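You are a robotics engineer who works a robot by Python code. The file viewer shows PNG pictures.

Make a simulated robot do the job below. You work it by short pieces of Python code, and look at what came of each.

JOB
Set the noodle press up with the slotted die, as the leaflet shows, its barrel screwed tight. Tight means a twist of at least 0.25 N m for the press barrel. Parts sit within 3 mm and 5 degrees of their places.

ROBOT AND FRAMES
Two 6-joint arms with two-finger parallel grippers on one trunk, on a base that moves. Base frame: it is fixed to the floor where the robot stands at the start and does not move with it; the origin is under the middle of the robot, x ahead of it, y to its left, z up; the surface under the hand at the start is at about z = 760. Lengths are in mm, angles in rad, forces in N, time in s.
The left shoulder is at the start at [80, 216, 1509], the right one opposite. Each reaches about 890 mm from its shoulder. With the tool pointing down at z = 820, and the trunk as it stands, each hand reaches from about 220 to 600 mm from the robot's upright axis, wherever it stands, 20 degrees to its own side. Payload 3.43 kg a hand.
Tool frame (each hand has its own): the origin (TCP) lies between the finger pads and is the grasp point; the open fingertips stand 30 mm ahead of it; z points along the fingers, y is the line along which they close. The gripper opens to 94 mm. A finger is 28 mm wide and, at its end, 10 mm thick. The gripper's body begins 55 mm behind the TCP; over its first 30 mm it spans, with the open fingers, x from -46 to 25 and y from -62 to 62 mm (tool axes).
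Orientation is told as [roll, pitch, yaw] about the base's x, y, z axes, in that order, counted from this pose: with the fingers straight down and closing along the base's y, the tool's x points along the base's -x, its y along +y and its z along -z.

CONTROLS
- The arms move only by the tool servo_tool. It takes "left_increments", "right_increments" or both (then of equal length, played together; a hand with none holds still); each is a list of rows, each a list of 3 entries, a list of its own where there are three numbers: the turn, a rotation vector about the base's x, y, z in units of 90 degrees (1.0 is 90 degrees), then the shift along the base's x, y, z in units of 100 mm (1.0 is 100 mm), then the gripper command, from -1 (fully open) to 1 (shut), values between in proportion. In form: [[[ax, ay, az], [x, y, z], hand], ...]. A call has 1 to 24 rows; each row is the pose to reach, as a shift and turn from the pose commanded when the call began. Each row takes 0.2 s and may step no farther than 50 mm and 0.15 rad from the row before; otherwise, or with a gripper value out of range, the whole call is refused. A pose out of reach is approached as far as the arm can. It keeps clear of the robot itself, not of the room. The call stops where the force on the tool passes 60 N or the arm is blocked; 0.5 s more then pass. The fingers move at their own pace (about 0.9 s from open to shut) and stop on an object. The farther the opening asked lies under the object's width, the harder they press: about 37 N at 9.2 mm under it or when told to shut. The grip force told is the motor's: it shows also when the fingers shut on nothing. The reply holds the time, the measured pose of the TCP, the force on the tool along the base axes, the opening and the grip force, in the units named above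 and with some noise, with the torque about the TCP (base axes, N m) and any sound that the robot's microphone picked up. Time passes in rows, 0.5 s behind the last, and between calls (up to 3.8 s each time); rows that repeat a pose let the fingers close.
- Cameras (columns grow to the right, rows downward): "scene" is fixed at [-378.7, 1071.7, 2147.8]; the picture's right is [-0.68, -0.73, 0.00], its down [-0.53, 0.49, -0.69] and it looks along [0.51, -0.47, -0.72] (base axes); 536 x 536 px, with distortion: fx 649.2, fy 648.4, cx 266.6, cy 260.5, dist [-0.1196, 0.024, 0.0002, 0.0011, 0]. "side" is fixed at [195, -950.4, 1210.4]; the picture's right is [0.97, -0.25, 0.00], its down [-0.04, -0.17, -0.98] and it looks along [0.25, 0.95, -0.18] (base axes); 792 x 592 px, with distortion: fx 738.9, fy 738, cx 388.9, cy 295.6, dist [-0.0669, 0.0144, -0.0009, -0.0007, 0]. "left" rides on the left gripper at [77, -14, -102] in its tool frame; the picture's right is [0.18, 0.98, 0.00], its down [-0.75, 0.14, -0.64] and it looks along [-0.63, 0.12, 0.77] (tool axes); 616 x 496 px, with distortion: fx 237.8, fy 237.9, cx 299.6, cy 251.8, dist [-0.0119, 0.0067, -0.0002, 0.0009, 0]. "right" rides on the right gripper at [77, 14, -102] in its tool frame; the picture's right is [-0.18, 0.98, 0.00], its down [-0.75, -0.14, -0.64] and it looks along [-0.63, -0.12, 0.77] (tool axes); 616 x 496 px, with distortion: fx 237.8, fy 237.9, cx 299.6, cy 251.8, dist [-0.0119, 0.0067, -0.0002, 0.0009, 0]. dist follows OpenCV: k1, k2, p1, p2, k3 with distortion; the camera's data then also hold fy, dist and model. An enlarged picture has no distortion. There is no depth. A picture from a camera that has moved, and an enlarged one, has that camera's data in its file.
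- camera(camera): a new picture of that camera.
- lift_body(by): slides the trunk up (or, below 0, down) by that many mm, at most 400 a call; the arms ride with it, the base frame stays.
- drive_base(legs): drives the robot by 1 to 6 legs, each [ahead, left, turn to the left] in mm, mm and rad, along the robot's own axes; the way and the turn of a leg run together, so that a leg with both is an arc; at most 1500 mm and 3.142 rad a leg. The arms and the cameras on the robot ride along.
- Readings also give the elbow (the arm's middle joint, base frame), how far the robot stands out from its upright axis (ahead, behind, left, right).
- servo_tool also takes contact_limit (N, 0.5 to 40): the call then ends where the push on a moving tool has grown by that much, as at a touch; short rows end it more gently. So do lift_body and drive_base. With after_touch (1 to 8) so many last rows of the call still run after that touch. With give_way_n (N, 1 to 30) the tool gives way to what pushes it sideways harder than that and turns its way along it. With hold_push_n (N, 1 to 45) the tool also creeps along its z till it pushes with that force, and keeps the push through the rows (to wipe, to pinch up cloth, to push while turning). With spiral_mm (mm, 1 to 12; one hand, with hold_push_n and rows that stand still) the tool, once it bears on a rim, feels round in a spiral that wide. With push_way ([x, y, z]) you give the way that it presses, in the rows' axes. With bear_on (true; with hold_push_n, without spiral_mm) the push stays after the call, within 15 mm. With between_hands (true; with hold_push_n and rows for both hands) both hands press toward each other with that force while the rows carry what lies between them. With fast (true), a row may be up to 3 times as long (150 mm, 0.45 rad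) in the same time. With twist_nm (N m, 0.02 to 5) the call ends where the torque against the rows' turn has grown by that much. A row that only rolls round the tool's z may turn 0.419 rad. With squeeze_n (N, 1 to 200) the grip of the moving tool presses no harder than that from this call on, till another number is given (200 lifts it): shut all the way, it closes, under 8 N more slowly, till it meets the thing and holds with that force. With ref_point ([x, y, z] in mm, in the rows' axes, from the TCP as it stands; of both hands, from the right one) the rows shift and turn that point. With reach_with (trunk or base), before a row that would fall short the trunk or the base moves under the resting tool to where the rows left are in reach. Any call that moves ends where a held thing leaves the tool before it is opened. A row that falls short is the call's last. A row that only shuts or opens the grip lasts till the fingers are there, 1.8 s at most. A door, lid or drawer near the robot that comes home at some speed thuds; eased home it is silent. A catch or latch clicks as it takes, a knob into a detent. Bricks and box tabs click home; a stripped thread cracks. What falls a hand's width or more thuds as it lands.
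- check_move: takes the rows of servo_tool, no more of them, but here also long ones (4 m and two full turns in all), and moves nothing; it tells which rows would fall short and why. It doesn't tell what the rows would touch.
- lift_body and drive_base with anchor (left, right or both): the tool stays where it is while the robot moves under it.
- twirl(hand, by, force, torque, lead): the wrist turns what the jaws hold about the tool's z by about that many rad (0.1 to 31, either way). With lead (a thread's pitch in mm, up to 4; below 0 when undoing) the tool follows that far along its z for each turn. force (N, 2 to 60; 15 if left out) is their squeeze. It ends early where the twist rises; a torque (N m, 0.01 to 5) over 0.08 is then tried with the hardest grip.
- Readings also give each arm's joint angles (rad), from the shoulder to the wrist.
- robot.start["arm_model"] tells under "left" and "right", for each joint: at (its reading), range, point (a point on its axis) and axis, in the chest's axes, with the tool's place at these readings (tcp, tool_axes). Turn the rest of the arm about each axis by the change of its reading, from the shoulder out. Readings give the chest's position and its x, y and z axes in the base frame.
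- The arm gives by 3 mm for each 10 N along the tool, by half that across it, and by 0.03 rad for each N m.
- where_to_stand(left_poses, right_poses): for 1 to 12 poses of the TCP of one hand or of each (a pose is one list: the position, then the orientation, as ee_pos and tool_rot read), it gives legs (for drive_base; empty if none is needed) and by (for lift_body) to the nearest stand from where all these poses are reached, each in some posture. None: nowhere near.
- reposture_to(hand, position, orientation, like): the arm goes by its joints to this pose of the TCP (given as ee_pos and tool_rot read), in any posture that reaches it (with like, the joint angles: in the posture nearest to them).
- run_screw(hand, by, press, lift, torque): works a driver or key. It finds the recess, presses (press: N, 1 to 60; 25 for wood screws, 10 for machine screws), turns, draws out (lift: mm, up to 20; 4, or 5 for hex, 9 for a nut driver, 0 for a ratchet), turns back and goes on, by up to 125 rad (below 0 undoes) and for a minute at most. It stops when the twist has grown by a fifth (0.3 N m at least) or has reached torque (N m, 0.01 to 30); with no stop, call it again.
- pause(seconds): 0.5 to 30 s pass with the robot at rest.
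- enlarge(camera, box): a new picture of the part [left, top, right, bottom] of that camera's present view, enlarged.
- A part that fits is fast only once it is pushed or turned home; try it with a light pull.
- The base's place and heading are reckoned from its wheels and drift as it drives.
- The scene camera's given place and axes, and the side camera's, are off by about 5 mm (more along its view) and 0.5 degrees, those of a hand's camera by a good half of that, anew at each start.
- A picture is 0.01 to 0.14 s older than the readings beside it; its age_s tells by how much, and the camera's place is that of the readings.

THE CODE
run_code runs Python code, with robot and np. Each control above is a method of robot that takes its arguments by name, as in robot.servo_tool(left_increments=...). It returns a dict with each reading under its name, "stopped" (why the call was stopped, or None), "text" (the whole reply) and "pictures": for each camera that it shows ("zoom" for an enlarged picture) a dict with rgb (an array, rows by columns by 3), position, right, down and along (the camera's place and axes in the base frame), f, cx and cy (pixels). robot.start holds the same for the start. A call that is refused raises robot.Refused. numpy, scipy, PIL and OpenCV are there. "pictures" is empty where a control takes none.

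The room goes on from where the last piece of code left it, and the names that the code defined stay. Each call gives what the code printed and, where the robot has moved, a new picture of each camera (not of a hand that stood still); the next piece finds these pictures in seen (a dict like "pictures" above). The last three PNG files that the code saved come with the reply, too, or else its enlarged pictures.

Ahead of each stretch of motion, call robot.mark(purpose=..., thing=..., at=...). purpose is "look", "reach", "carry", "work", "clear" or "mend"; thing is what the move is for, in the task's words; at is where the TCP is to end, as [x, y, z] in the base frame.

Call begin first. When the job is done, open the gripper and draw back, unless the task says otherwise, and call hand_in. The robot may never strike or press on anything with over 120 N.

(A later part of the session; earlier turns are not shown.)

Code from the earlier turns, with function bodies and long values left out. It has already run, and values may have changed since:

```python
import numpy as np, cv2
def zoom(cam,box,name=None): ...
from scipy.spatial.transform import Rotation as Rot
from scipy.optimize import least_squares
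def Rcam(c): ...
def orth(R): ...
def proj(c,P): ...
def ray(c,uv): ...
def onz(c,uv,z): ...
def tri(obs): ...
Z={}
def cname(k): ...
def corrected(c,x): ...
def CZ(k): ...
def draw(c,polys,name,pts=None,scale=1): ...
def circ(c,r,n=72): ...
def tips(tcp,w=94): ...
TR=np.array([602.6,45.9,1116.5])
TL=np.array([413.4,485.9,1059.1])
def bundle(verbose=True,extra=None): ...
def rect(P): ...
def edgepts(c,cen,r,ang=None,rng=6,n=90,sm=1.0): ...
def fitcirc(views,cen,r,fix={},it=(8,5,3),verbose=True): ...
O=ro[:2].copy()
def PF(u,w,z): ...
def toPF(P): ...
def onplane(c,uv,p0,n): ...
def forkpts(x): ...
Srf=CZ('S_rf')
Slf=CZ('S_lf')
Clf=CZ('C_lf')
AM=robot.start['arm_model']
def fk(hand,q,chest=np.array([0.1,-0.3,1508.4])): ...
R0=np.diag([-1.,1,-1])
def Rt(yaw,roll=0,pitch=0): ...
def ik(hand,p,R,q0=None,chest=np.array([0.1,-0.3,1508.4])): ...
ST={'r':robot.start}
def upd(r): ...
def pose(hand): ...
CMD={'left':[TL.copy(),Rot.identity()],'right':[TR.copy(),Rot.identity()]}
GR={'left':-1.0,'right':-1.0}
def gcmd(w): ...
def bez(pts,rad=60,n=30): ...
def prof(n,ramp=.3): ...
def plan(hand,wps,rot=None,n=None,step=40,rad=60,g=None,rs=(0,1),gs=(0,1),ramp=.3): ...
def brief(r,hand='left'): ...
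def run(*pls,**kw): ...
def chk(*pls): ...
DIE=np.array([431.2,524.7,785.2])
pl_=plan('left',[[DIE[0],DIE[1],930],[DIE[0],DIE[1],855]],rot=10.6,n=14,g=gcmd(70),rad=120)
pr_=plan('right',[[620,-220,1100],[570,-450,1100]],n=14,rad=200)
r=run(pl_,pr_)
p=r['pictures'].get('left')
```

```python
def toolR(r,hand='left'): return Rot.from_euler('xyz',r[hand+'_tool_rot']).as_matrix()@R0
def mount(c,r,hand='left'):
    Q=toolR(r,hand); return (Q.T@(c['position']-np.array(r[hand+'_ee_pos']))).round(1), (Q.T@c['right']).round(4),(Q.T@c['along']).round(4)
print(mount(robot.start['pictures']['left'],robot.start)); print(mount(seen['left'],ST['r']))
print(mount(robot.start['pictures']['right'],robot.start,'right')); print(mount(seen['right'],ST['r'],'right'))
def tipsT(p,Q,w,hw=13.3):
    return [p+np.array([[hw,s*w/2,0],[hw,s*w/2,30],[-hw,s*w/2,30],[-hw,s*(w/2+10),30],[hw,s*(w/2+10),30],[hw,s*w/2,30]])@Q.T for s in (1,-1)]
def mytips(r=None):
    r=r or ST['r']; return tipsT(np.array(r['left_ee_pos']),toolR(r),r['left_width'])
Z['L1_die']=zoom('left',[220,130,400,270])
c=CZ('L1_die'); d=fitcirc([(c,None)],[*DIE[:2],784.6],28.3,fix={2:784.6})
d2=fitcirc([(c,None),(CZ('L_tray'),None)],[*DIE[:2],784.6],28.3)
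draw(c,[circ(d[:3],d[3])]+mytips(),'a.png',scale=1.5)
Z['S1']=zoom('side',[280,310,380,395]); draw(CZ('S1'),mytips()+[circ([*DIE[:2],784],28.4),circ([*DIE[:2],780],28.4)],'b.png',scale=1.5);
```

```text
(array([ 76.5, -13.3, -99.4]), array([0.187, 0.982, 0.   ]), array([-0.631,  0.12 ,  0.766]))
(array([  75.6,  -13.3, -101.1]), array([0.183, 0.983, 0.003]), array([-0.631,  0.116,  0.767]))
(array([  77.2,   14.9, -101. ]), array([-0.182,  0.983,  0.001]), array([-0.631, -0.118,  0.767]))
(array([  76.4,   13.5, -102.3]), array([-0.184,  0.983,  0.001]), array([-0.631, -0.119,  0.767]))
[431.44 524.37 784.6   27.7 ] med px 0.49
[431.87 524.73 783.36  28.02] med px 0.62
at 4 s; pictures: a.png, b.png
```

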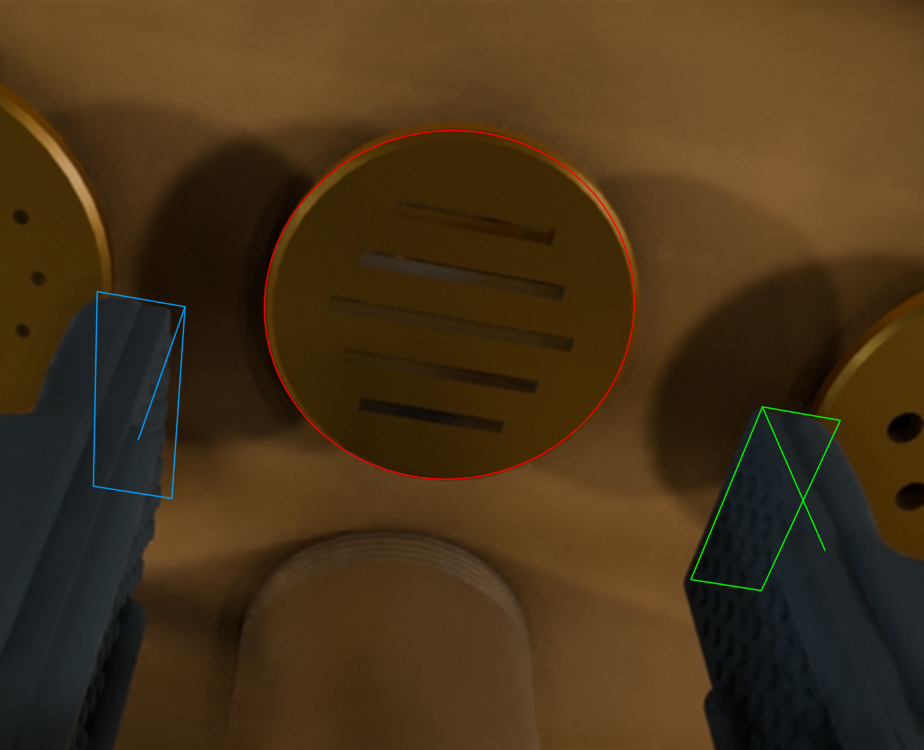

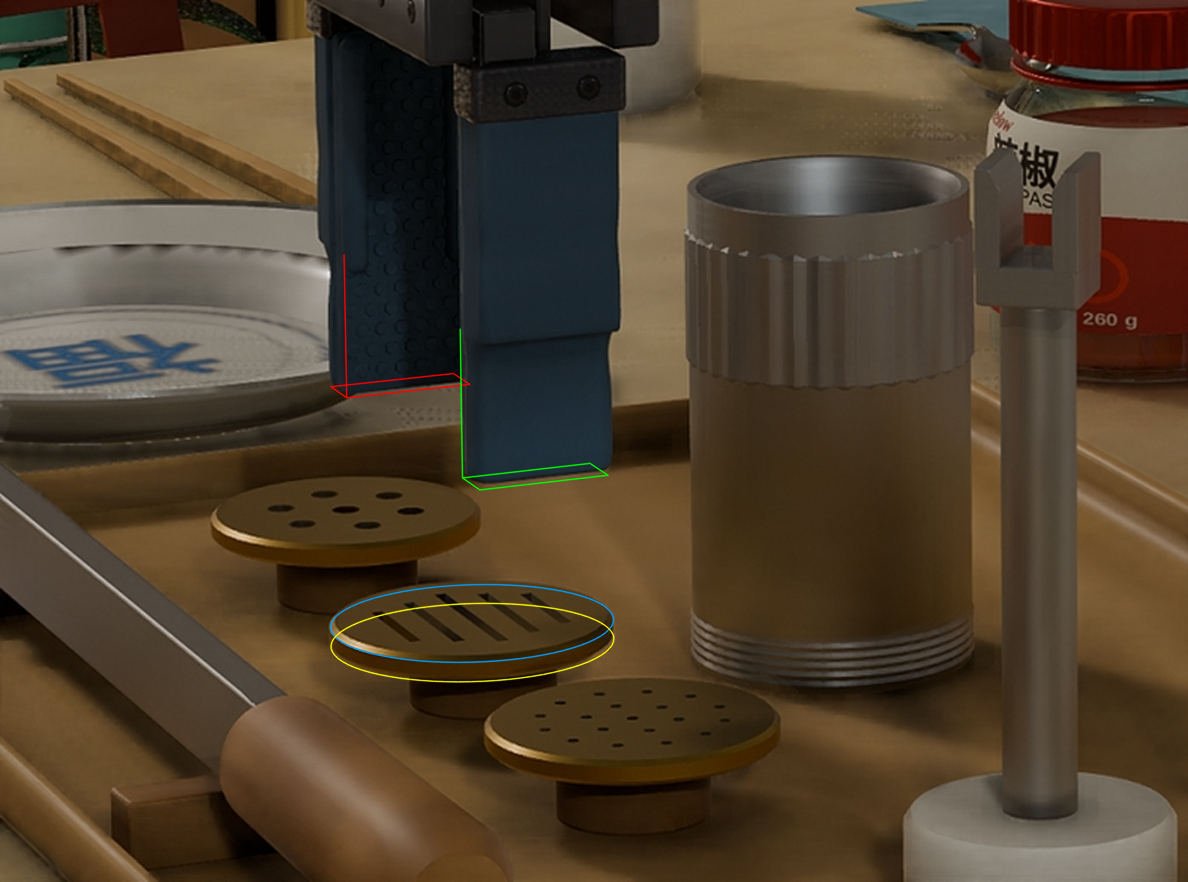

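```python
robot.mark(purpose='reach',thing='slotted die',at=[431,525,810])
r=upd(robot.lift_body(by=-45))
for h in CMD: CMD[h][0]=CMD[h][0]+[0,0,-45]
brief(r)
Z['S2']=zoom('side',[285,335,365,395]); draw(CZ('S2'),mytips(),'a.png',scale=1.5)
Z['L2']=zoom('left',[220,160,400,300]); c=CZ('L2'); d=fitcirc([(c,(120,260))],[*DIE[:2],784.6],28,fix={2:784.6}); draw(c,[circ([*DIE[:2],784.3],28.3)]+mytips(),'b.png',scale=1.5);
```

```text
t 5.1 stopped: None | pos [431.9, 525.4, 809.5] rot [ 0.11  0.06 10.49] F [0.1, 0.1, 0.2] T [-0.01, 0.01, -0.04] w 69.8 gf 0.0 chest [-0.4, -0.2, 1463.8]
   cmd [431.2 524.7 810. ] fk [430.2 525.3 810.7] q [0.723, 0.403, 0.0, 0.866, -0.002, -1.271, -0.538] base [-0.7, -0.3, -0.003]
[430.33 524.77 784.6   26.53] med px 0.23
at 5 s; pictures: scene, right, left, side, a.png, b.png
```

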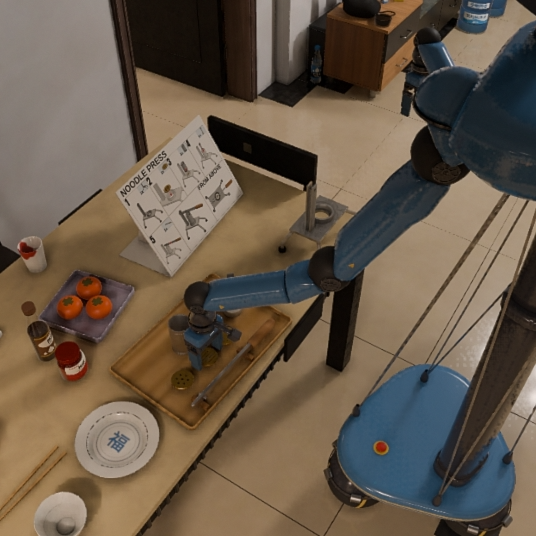

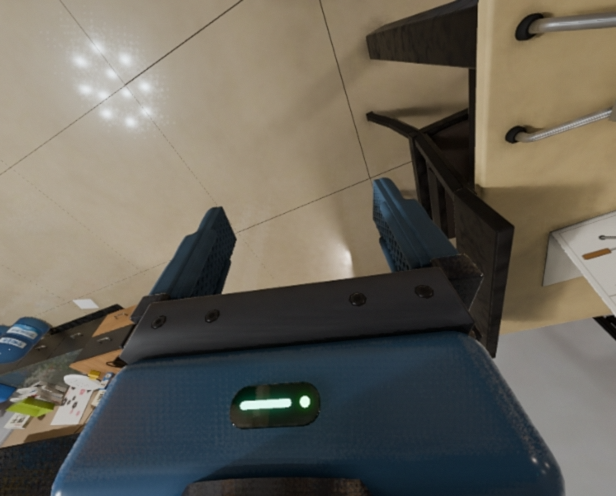

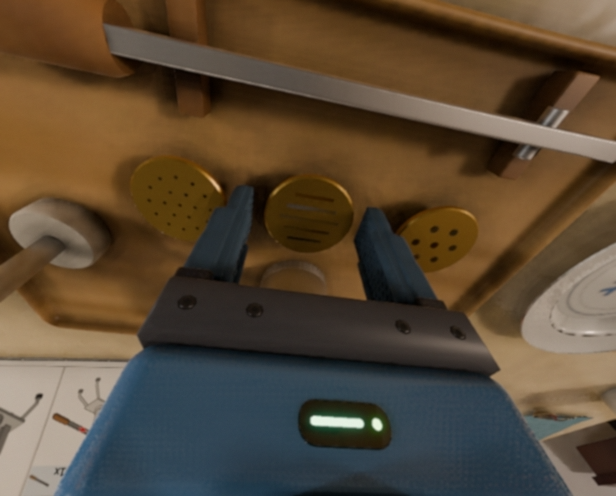

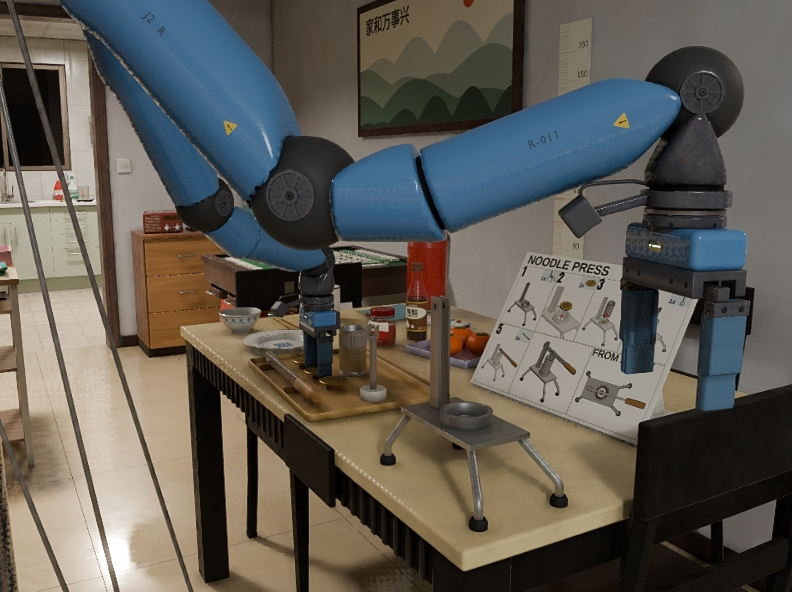

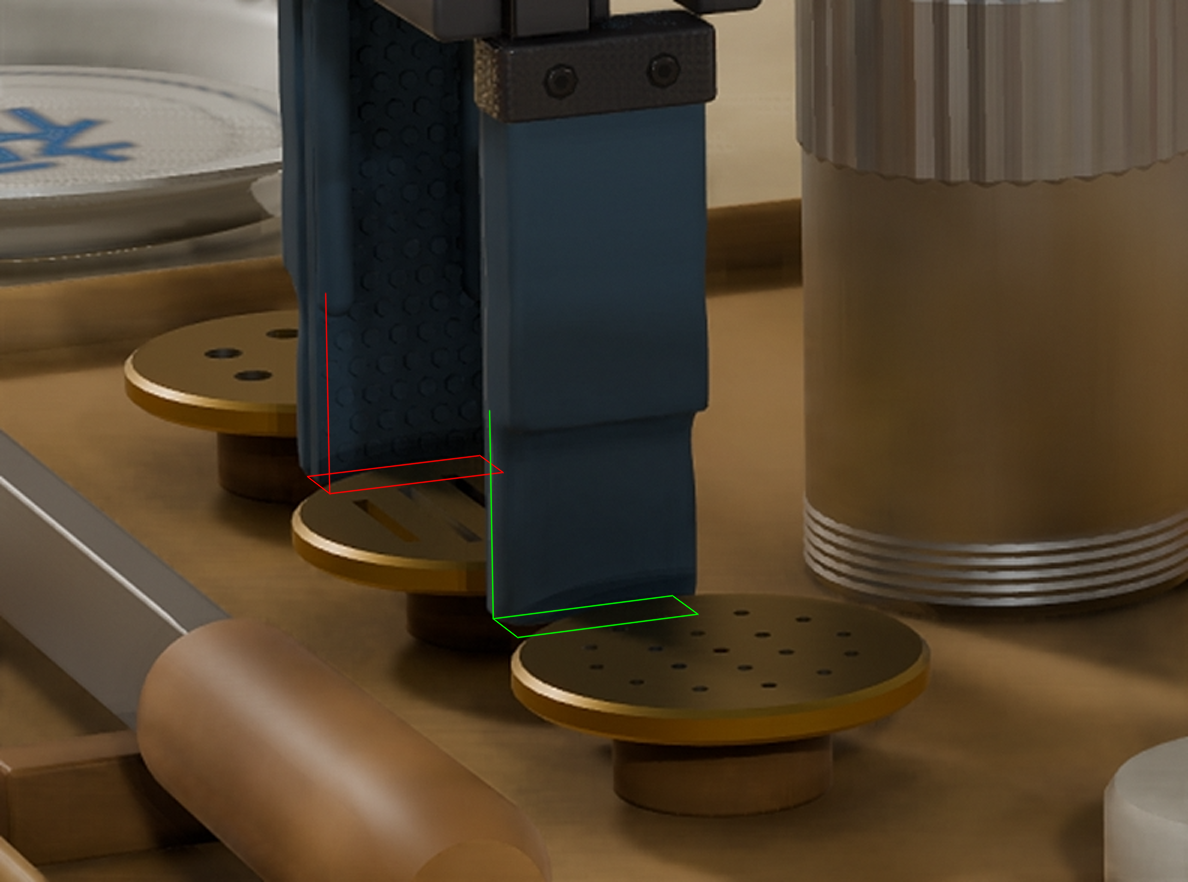

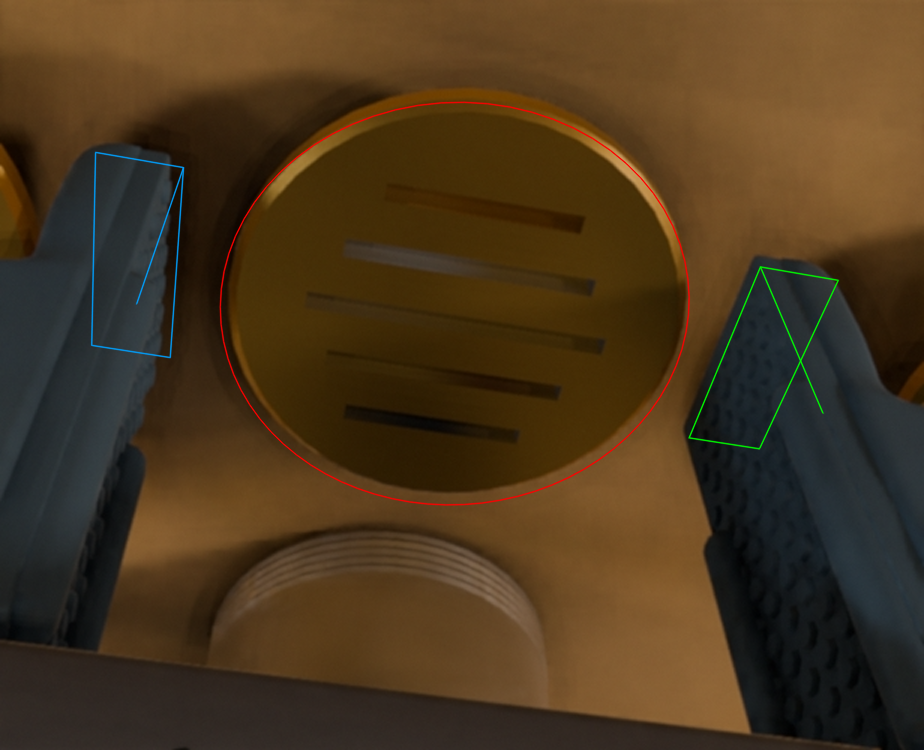

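```python
def hold(g,n=1,hand='left',**kw):
    r=upd(robot.servo_tool(**{hand+'_increments':[[[0,0,0],[0,0,0],g]]*n},**kw)); GR[hand]=g; brief(r,hand); return r
r=hold(1.0,1,squeeze_n=20)
if 52<r['left_width']<59:
    robot.mark(purpose='carry',thing='slotted die',at=[554,-20,899])
    p=plan('left',[[431,525,915],[435,120,945],PF(-18,-95,945),PF(0,0,938),PF(0,0,920)],rot=14.2,step=47,rad=[60,120,70,15],ramp=.22)
    print(len(p['rows']))
    if len(p['rows'])<=24:
        c=robot.check_move(left_increments=p['rows']); print(c['text'])
        if c['text'].startswith('every'): r=run(p)
```

```text
t 6.4 stopped: None | pos [432.4, 525.5, 809.0] rot [ 0.11  0.17 10.49] F [-0.2, 0.6, 1.3] T [0.02, 0.02, 0.0] w 56.2 gf 17.4 chest [-0.0, -0.2, 1463.7]
   cmd [431.2 524.7 810. ] fk [430.8 524.5 809.7] q [0.721, 0.405, 0.0, 0.86, -0.002, -1.269, -0.538] base [-0.7, -0.3, -0.003]
    ["left joints allow a turn about the tool's z of: [2.443, -3.491]"]
20
every row is in reach
t 10.8 stopped: None | pos [553.5, -18.9, 918.2] rot [ 0.11  0.06 14.09] F [-0.9, 0.0, -0.1] T [0.02, -0.01, 0.0] w 56.2 gf 17.8 chest [-1.0, -0.3, 1462.5]
   cmd [554.1 -19.6 920. ] fk [551.9 -19.  918.5] q [-0.461, 0.518, 0.0, 1.035, -0.002, -1.555, 0.709] base [-0.7, -0.3, -0.003]
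    ["left joints allow a turn about the tool's z of: [3.665, -2.269]"]
at 11 s; pictures: scene, left, side
```

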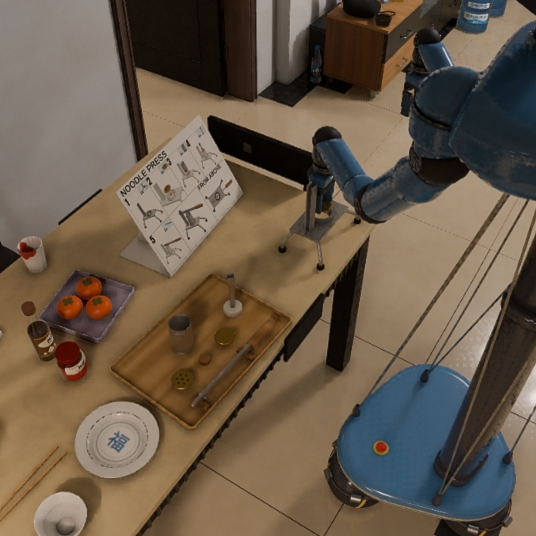

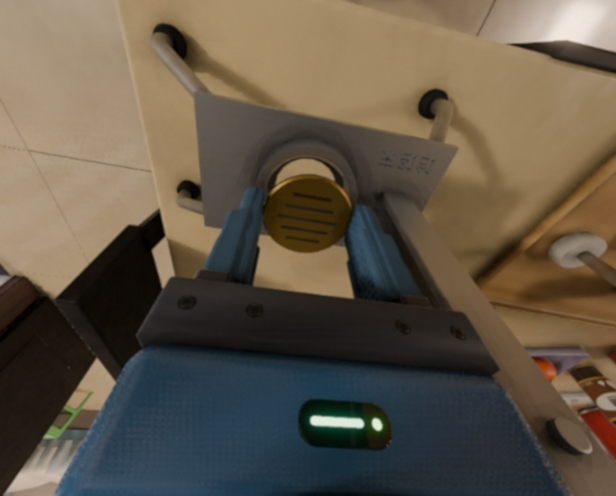

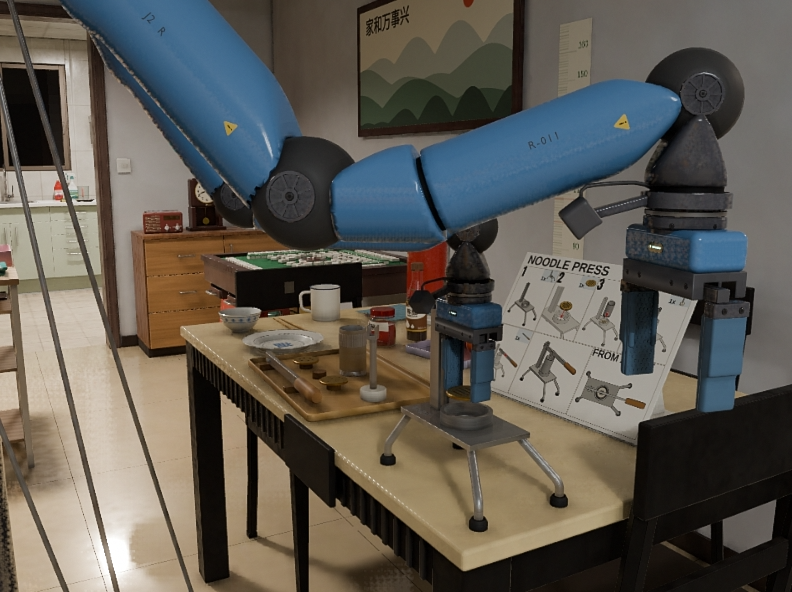

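```python
Z['S3']=zoom('side',[425,370,510,435]); Z['L3']=zoom('left',[230,125,380,265]); Z['C3']=zoom('scene',[300,185,345,230])
cs,cl,cc=CZ('S3'),CZ('L3'),CZ('C3')
rg=fitcirc([(cl,(130,260))],[*O,867.6],36.7,fix={2:867.6,3:36.7})
dd=fitcirc([(cl,(-40,60)),(cl,(150,240))],[553.5,-19,893.5],27,fix={2:893.5})
print(onz(cl,proj(cl,[553.5,-19,893.5])[0],893.5))
tc=np.array([553.6,-19.2,0])
polys=[circ([*O,867.6],36.7),circ([*O,867.6],31.2),circ(tc+[0,0,892.8],28.2),circ(tc+[0,0,888.8],28.2)]
draw(cs,polys,'a.png',scale=1.5);draw(cl,polys,'b.png',scale=1.5);draw(cc,polys,'c.png',scale=1.5);
```

```text
[555.21 -19.26 867.6   36.7 ] med px 0.23
[553.97 -19.44 893.5   28.42] med px 0.27
[553.5 -19.  893.5]
at 11 s; pictures: a.png, b.png, c.png
```

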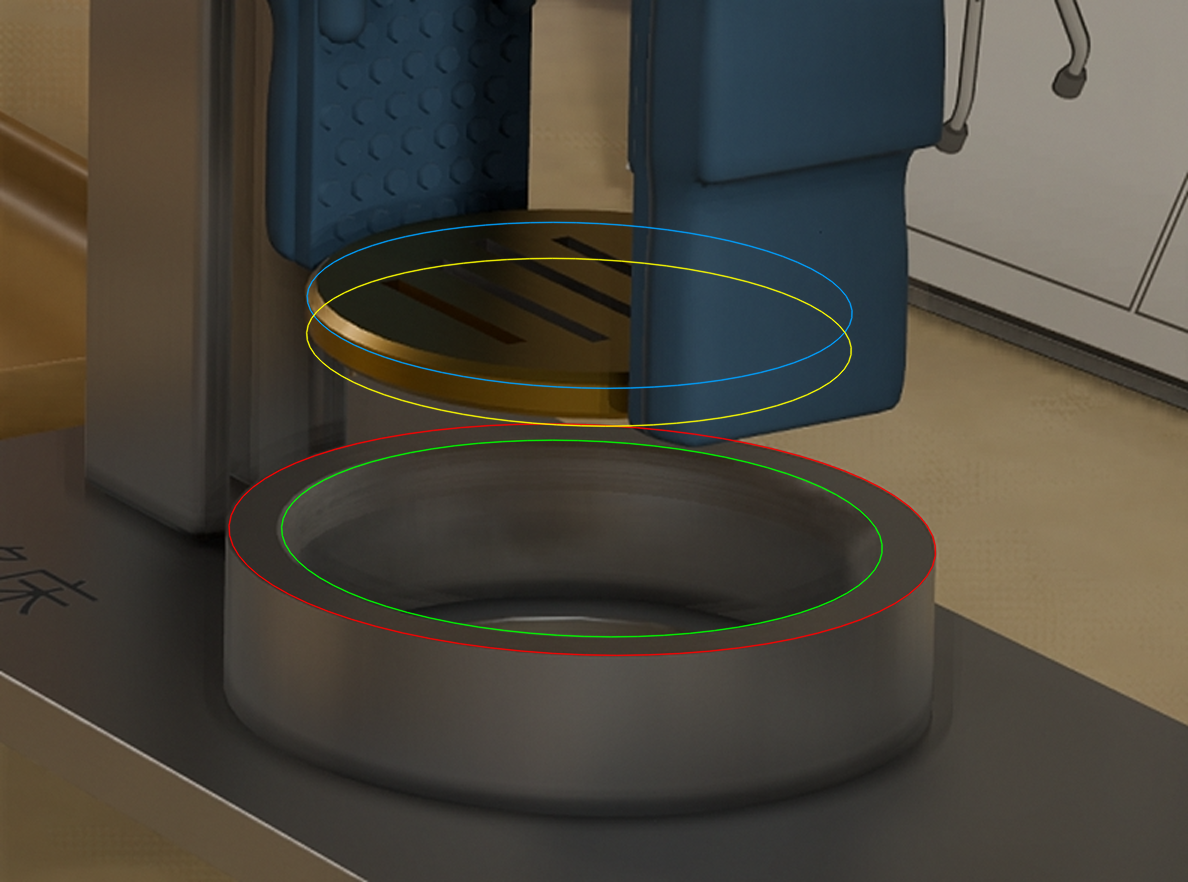

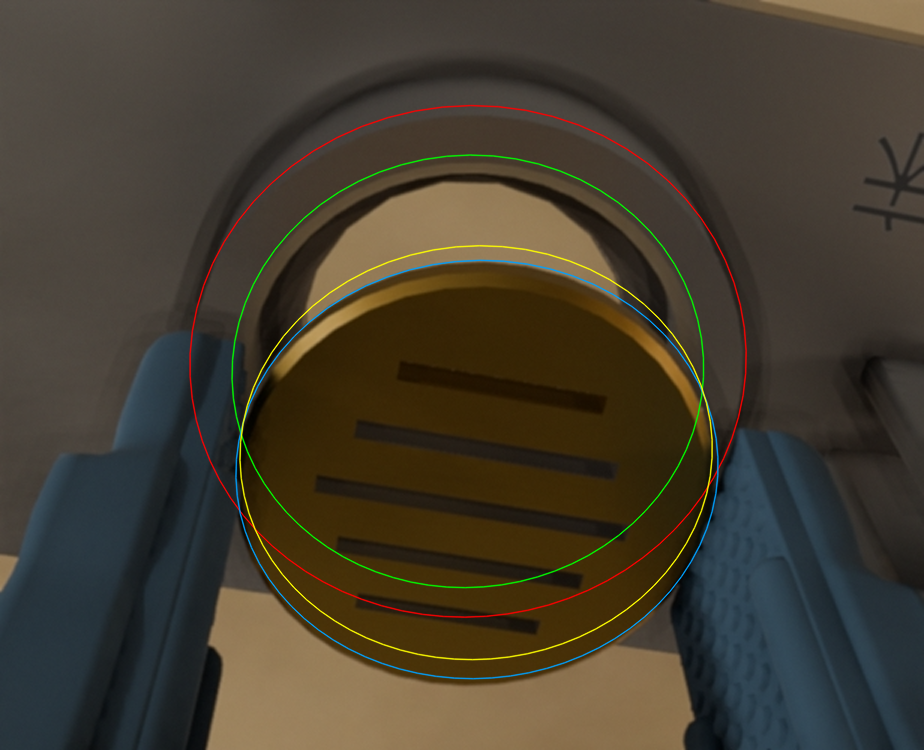

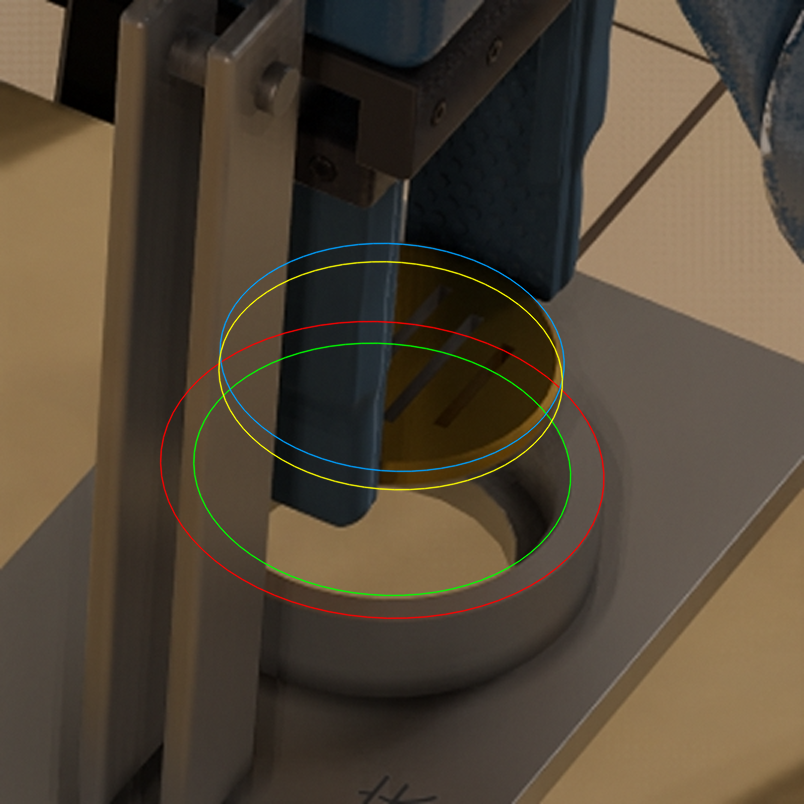

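```python
robot.mark(purpose='carry',thing='slotted die',at=[554,-20,898])
p=plan('left',[CMD['left'][0]+[0.4,-0.1,-20.8]],n=6)
r=run(p,contact_limit=3)
Z['S4']=zoom('side',[425,370,510,435],'a.png'); Z['L4']=zoom('left',[230,135,380,275],'b.png')
```

```text
t 12.4 stopped: None | pos [554.5, -19.4, 898.0] rot [ 0.11  0.06 14.09] F [-0.3, 0.4, -2.0] T [0.0, 0.04, 0.0] w 56.2 gf 17.7 chest [-0.8, 0.2, 1462.5]
   cmd [554.5 -19.7 899.2] fk [552.6 -19.  898.2] q [-0.461, 0.534, 0.0, 0.944, -0.002, -1.48, 0.709] base [-0.7, -0.3, -0.003]
    ["left joints allow a turn about the tool's z of: [3.665, -2.269]"]
at 12 s; pictures: scene, left, side, a.png, b.png
```

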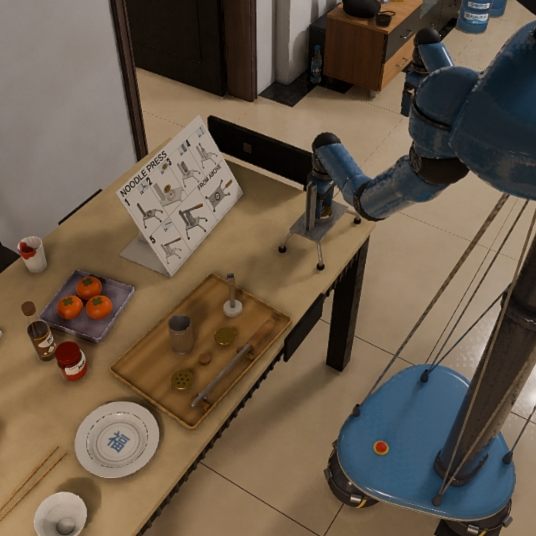

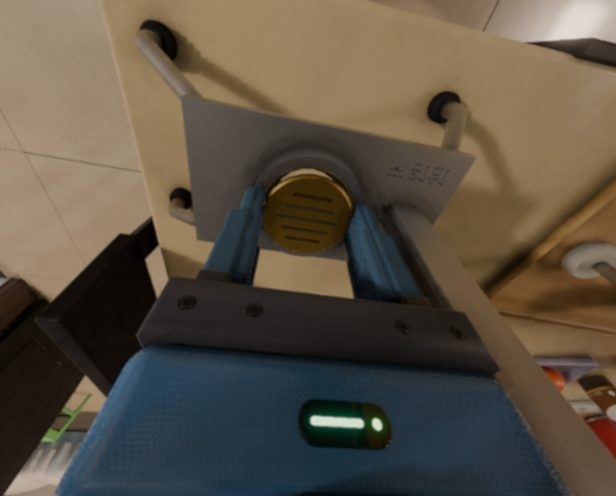

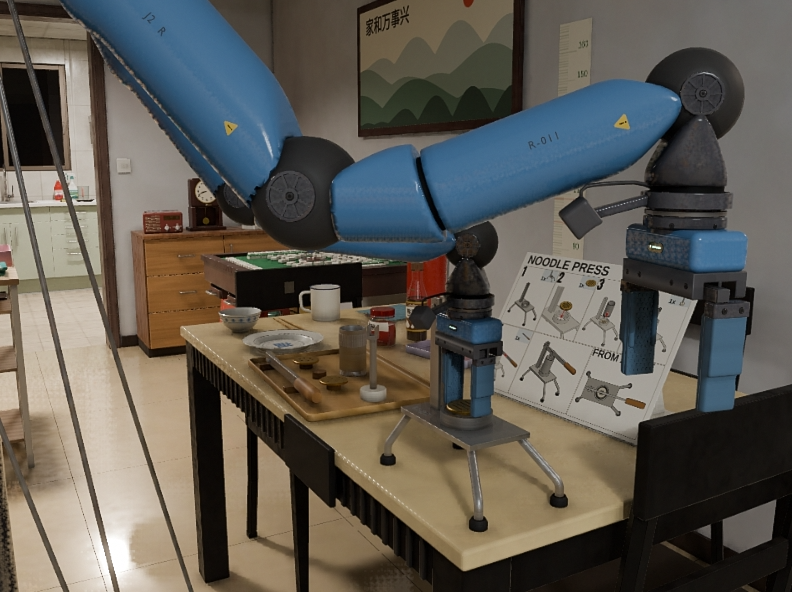

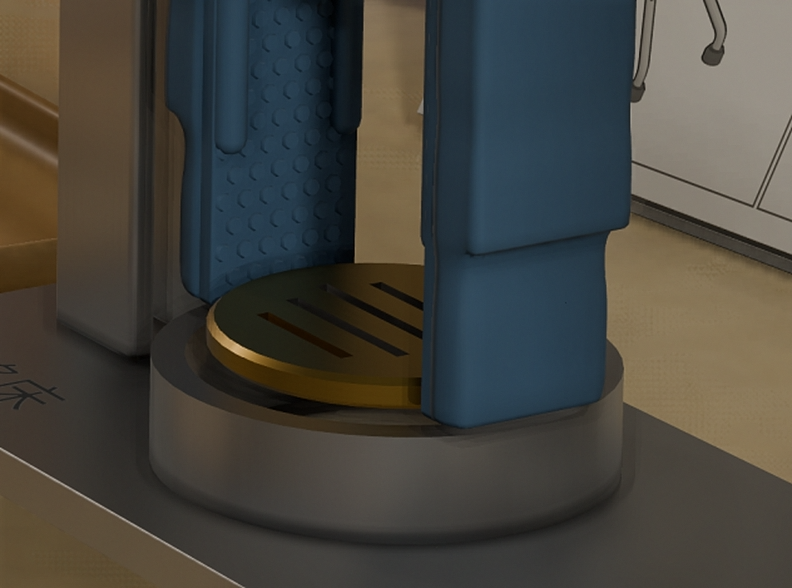

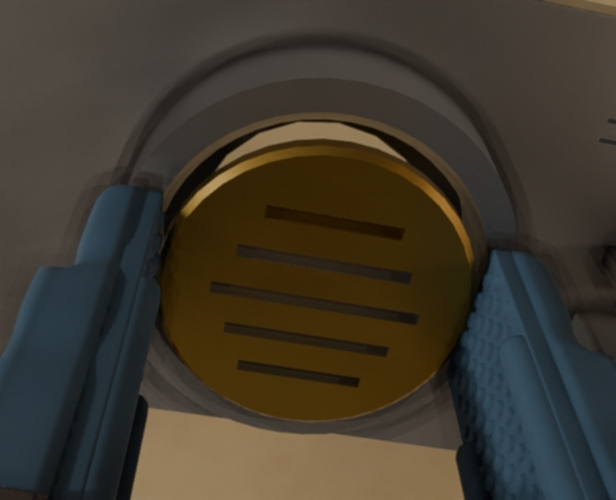

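```python
robot.mark(purpose='clear',thing='slotted die',at=[554,-20,898])
r=hold(gcmd(68),1)
Z['S5']=zoom('side',[425,370,510,435],'a.png'); Z['L5']=zoom('left',[230,135,380,275]); cl=CZ('L5')
draw(cl,[circ([*O,867.6],36.7),circ([*O,867.6],31.2),circ([*O,855],27)],'b.png',scale=1.5)
Z['C5']=zoom('scene',[300,185,345,230],'c.png')
```

```text
t 13.2 stopped: None | pos [554.9, -19.5, 897.9] rot [ 0.11  0.06 14.09] F [0.6, 0.2, -0.1] T [-0.02, 0.0, 0.01] w 68.5 gf 0.0 chest [-1.1, 0.2, 1462.6]
   cmd [554.5 -19.7 899.2] fk [552.6 -19.1 897.9] q [-0.461, 0.536, 0.0, 0.939, -0.002, -1.478, 0.709] base [-0.7, -0.3, -0.003]
    ["left joints allow a turn about the tool's z of: [3.665, -2.269]"]
at 13 s; pictures: scene, left, side, a.png, b.png, c.png
```

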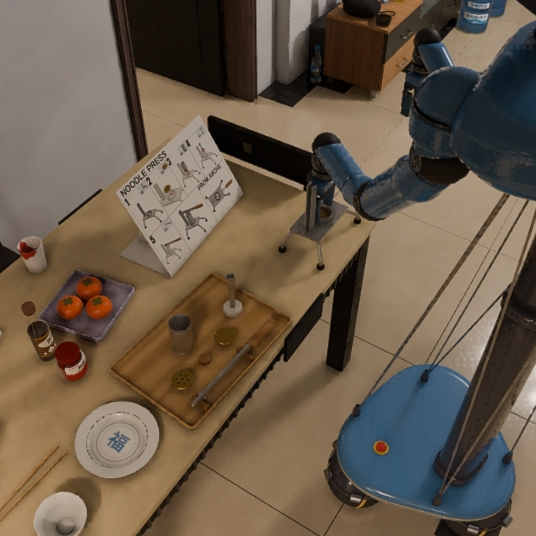

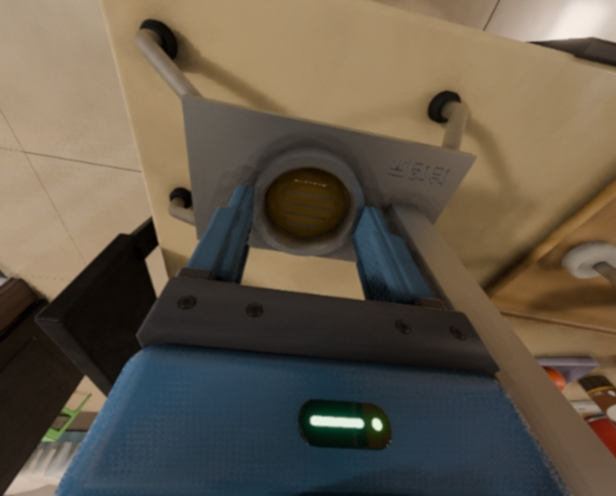

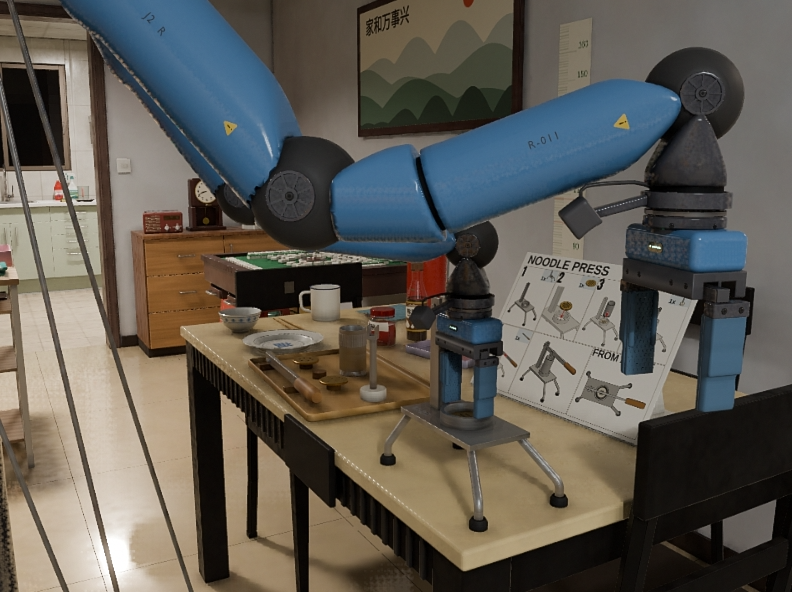

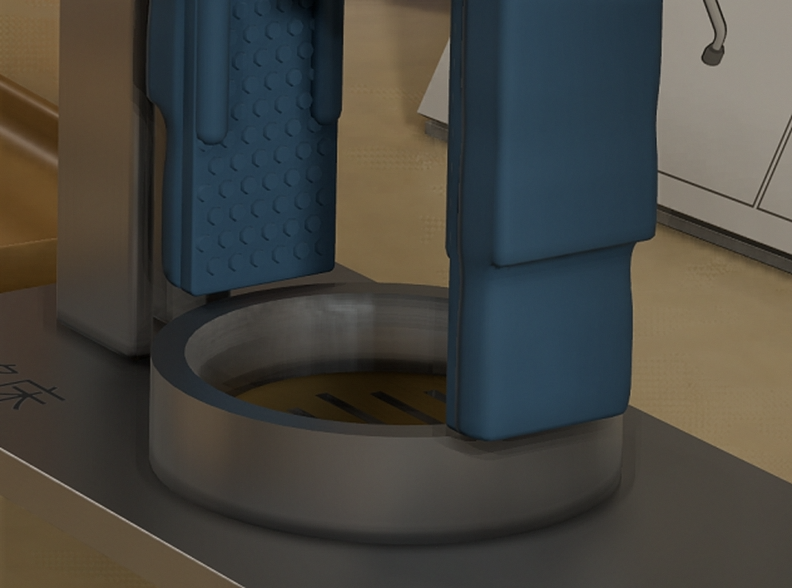

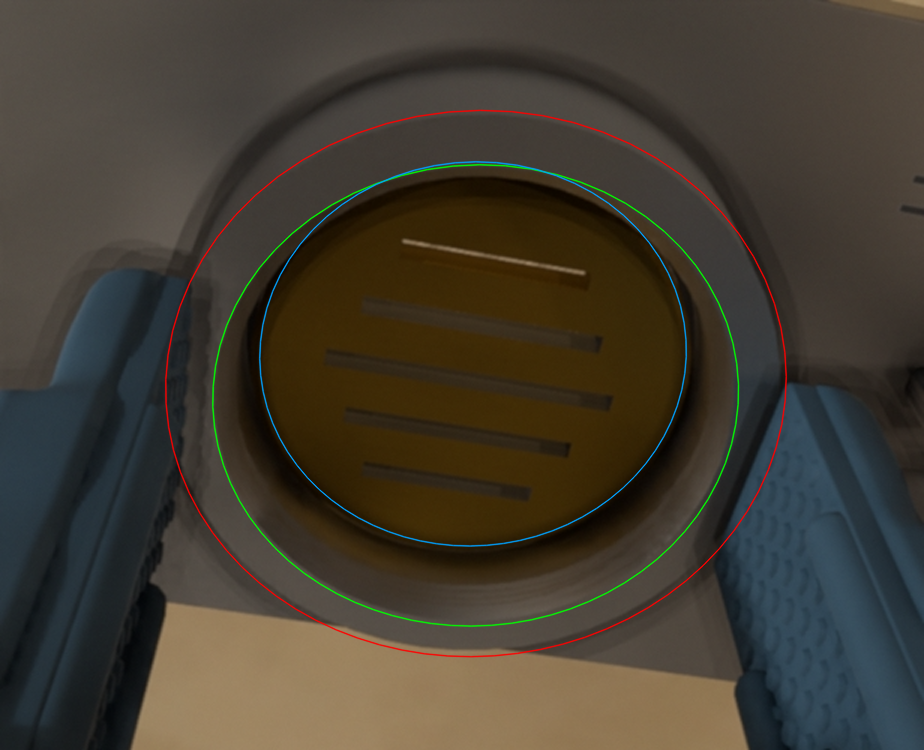

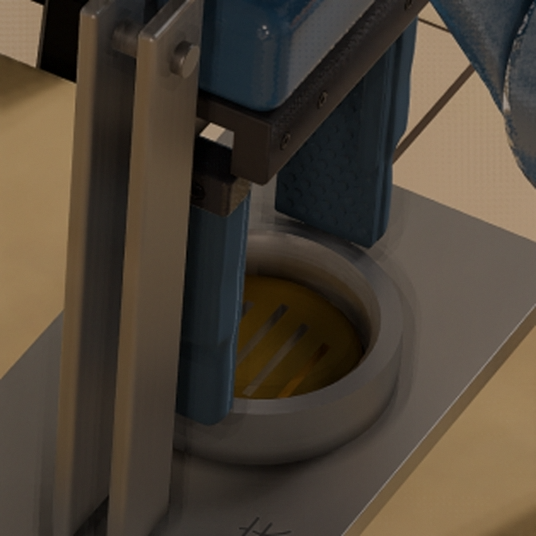

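```python
cl,cs,cc=CZ('L5'),CZ('S5'),CZ('C5')
# post-side ends of middle slot etc.
print(toPF(tri([(cl,(612/1.5,402/1.5)),(cs,(377,392)),(cc,(245,306))])[0]), toPF(tri([(cl,(601/1.5,344/1.5)),(cs,(322,394))])[0]))
for uv in [(326,357),(612,402),(363,304),(601,344),(364,468),(530,494)]: print(toPF(onz(cl,(uv[0]/1.5,uv[1]/1.5),855)))
Sb=CZ('S_bar')
Vb=[(Sb,None),(CZ('L_tray'),None),(CZ('C_tray'),None)]
bo=fitcirc(Vb,[508.6,542.5,865.7],28.8,it=(3,2))
print('bottom',fitcirc([(Sb,(200,330))],[*bo[:2],767.5],28.7,fix={0:bo[0],1:bo[1],3:28.7},it=(4,3)))
draw(Sb,[circ(bo[:3],bo[3]),circ([*bo[:2],767],28.7)],'a.png',scale=1.5)
BAR=bo[:3].copy()
robot.mark(purpose='reach',thing='press barrel',at=[509,542,879])
p=plan('left',[PF(-3,0,930),PF(-15,-100,950),[440,200,960],[BAR[0],BAR[1],965],[BAR[0],BAR[1],925]],rot=10.6,g=gcmd(78),gs=(.4,.9),step=47,rad=[25,70,150,45],ramp=.22)
print(len(p['rows'])); c=robot.check_move(left_increments=p['rows']); print(c['text'])
```

```text
[  7.7  -1.  865.8] [ 13.5  -5.8 857.6]
[-18.6   1.1 855. ]
[ 18.7   0.7 855. ]
[-15.   -6.9 855. ]
[ 15.1  -7.  855. ]
[-11.4  16.5 855. ]
[ 11.5  16.5 855. ]
[508.4  542.32 865.91  28.36] med px 0.48
[508.4  542.32 767.97  28.7 ] med px 0.5
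bottom [508.396 542.325 767.969  28.7  ]
19
every row is in reach
at 13 s; pictures: scene, side, a.png
```

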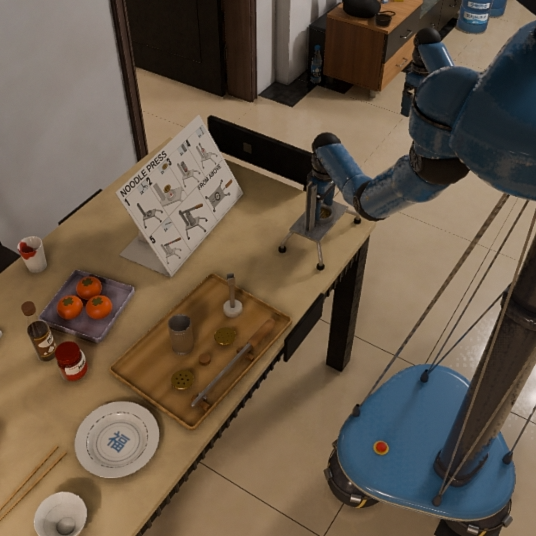

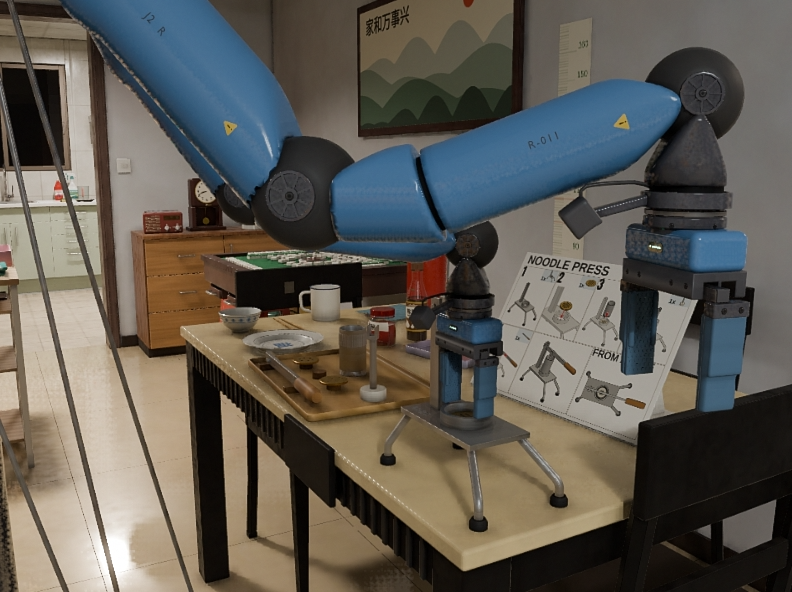

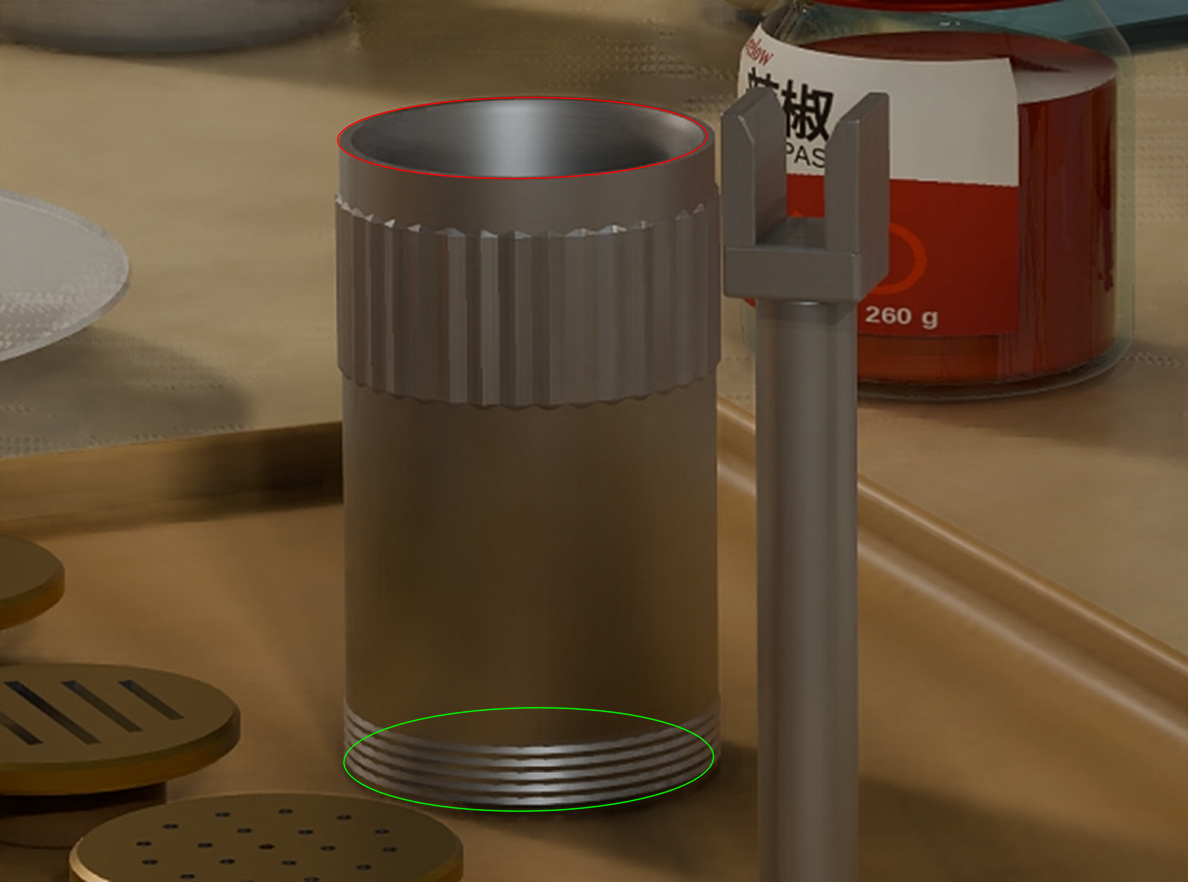

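```python
c=CZ('L1_die'); print([np.linalg.norm(onz(c,(a[0]/1.5,a[1]/1.5),785.2)-onz(c,(b[0]/1.5,b[1]/1.5),785.2)).round(1) for a,b in [((330,302),(573,345)),((361,258),(564,292)),((360,405),(503,427))]])
sl=[np.array([PF(-h,w,855),PF(h,w,855)]) for h,w in [(11.5,-14.8),(15.1,-7),(18.6,.9),(15.1,8.7),(11.5,16.5)]]
a=draw(CZ('S5'),sl+[circ(PF(0,.9,855),27)],'a.png',scale=1.5); draw(CZ('C5'),sl+[circ(PF(0,.9,855),27)],'b.png',scale=1.5);
```

```text
[np.float64(37.3), np.float64(30.2), np.float64(23.0)]
at 13 s; pictures: a.png, b.png
```

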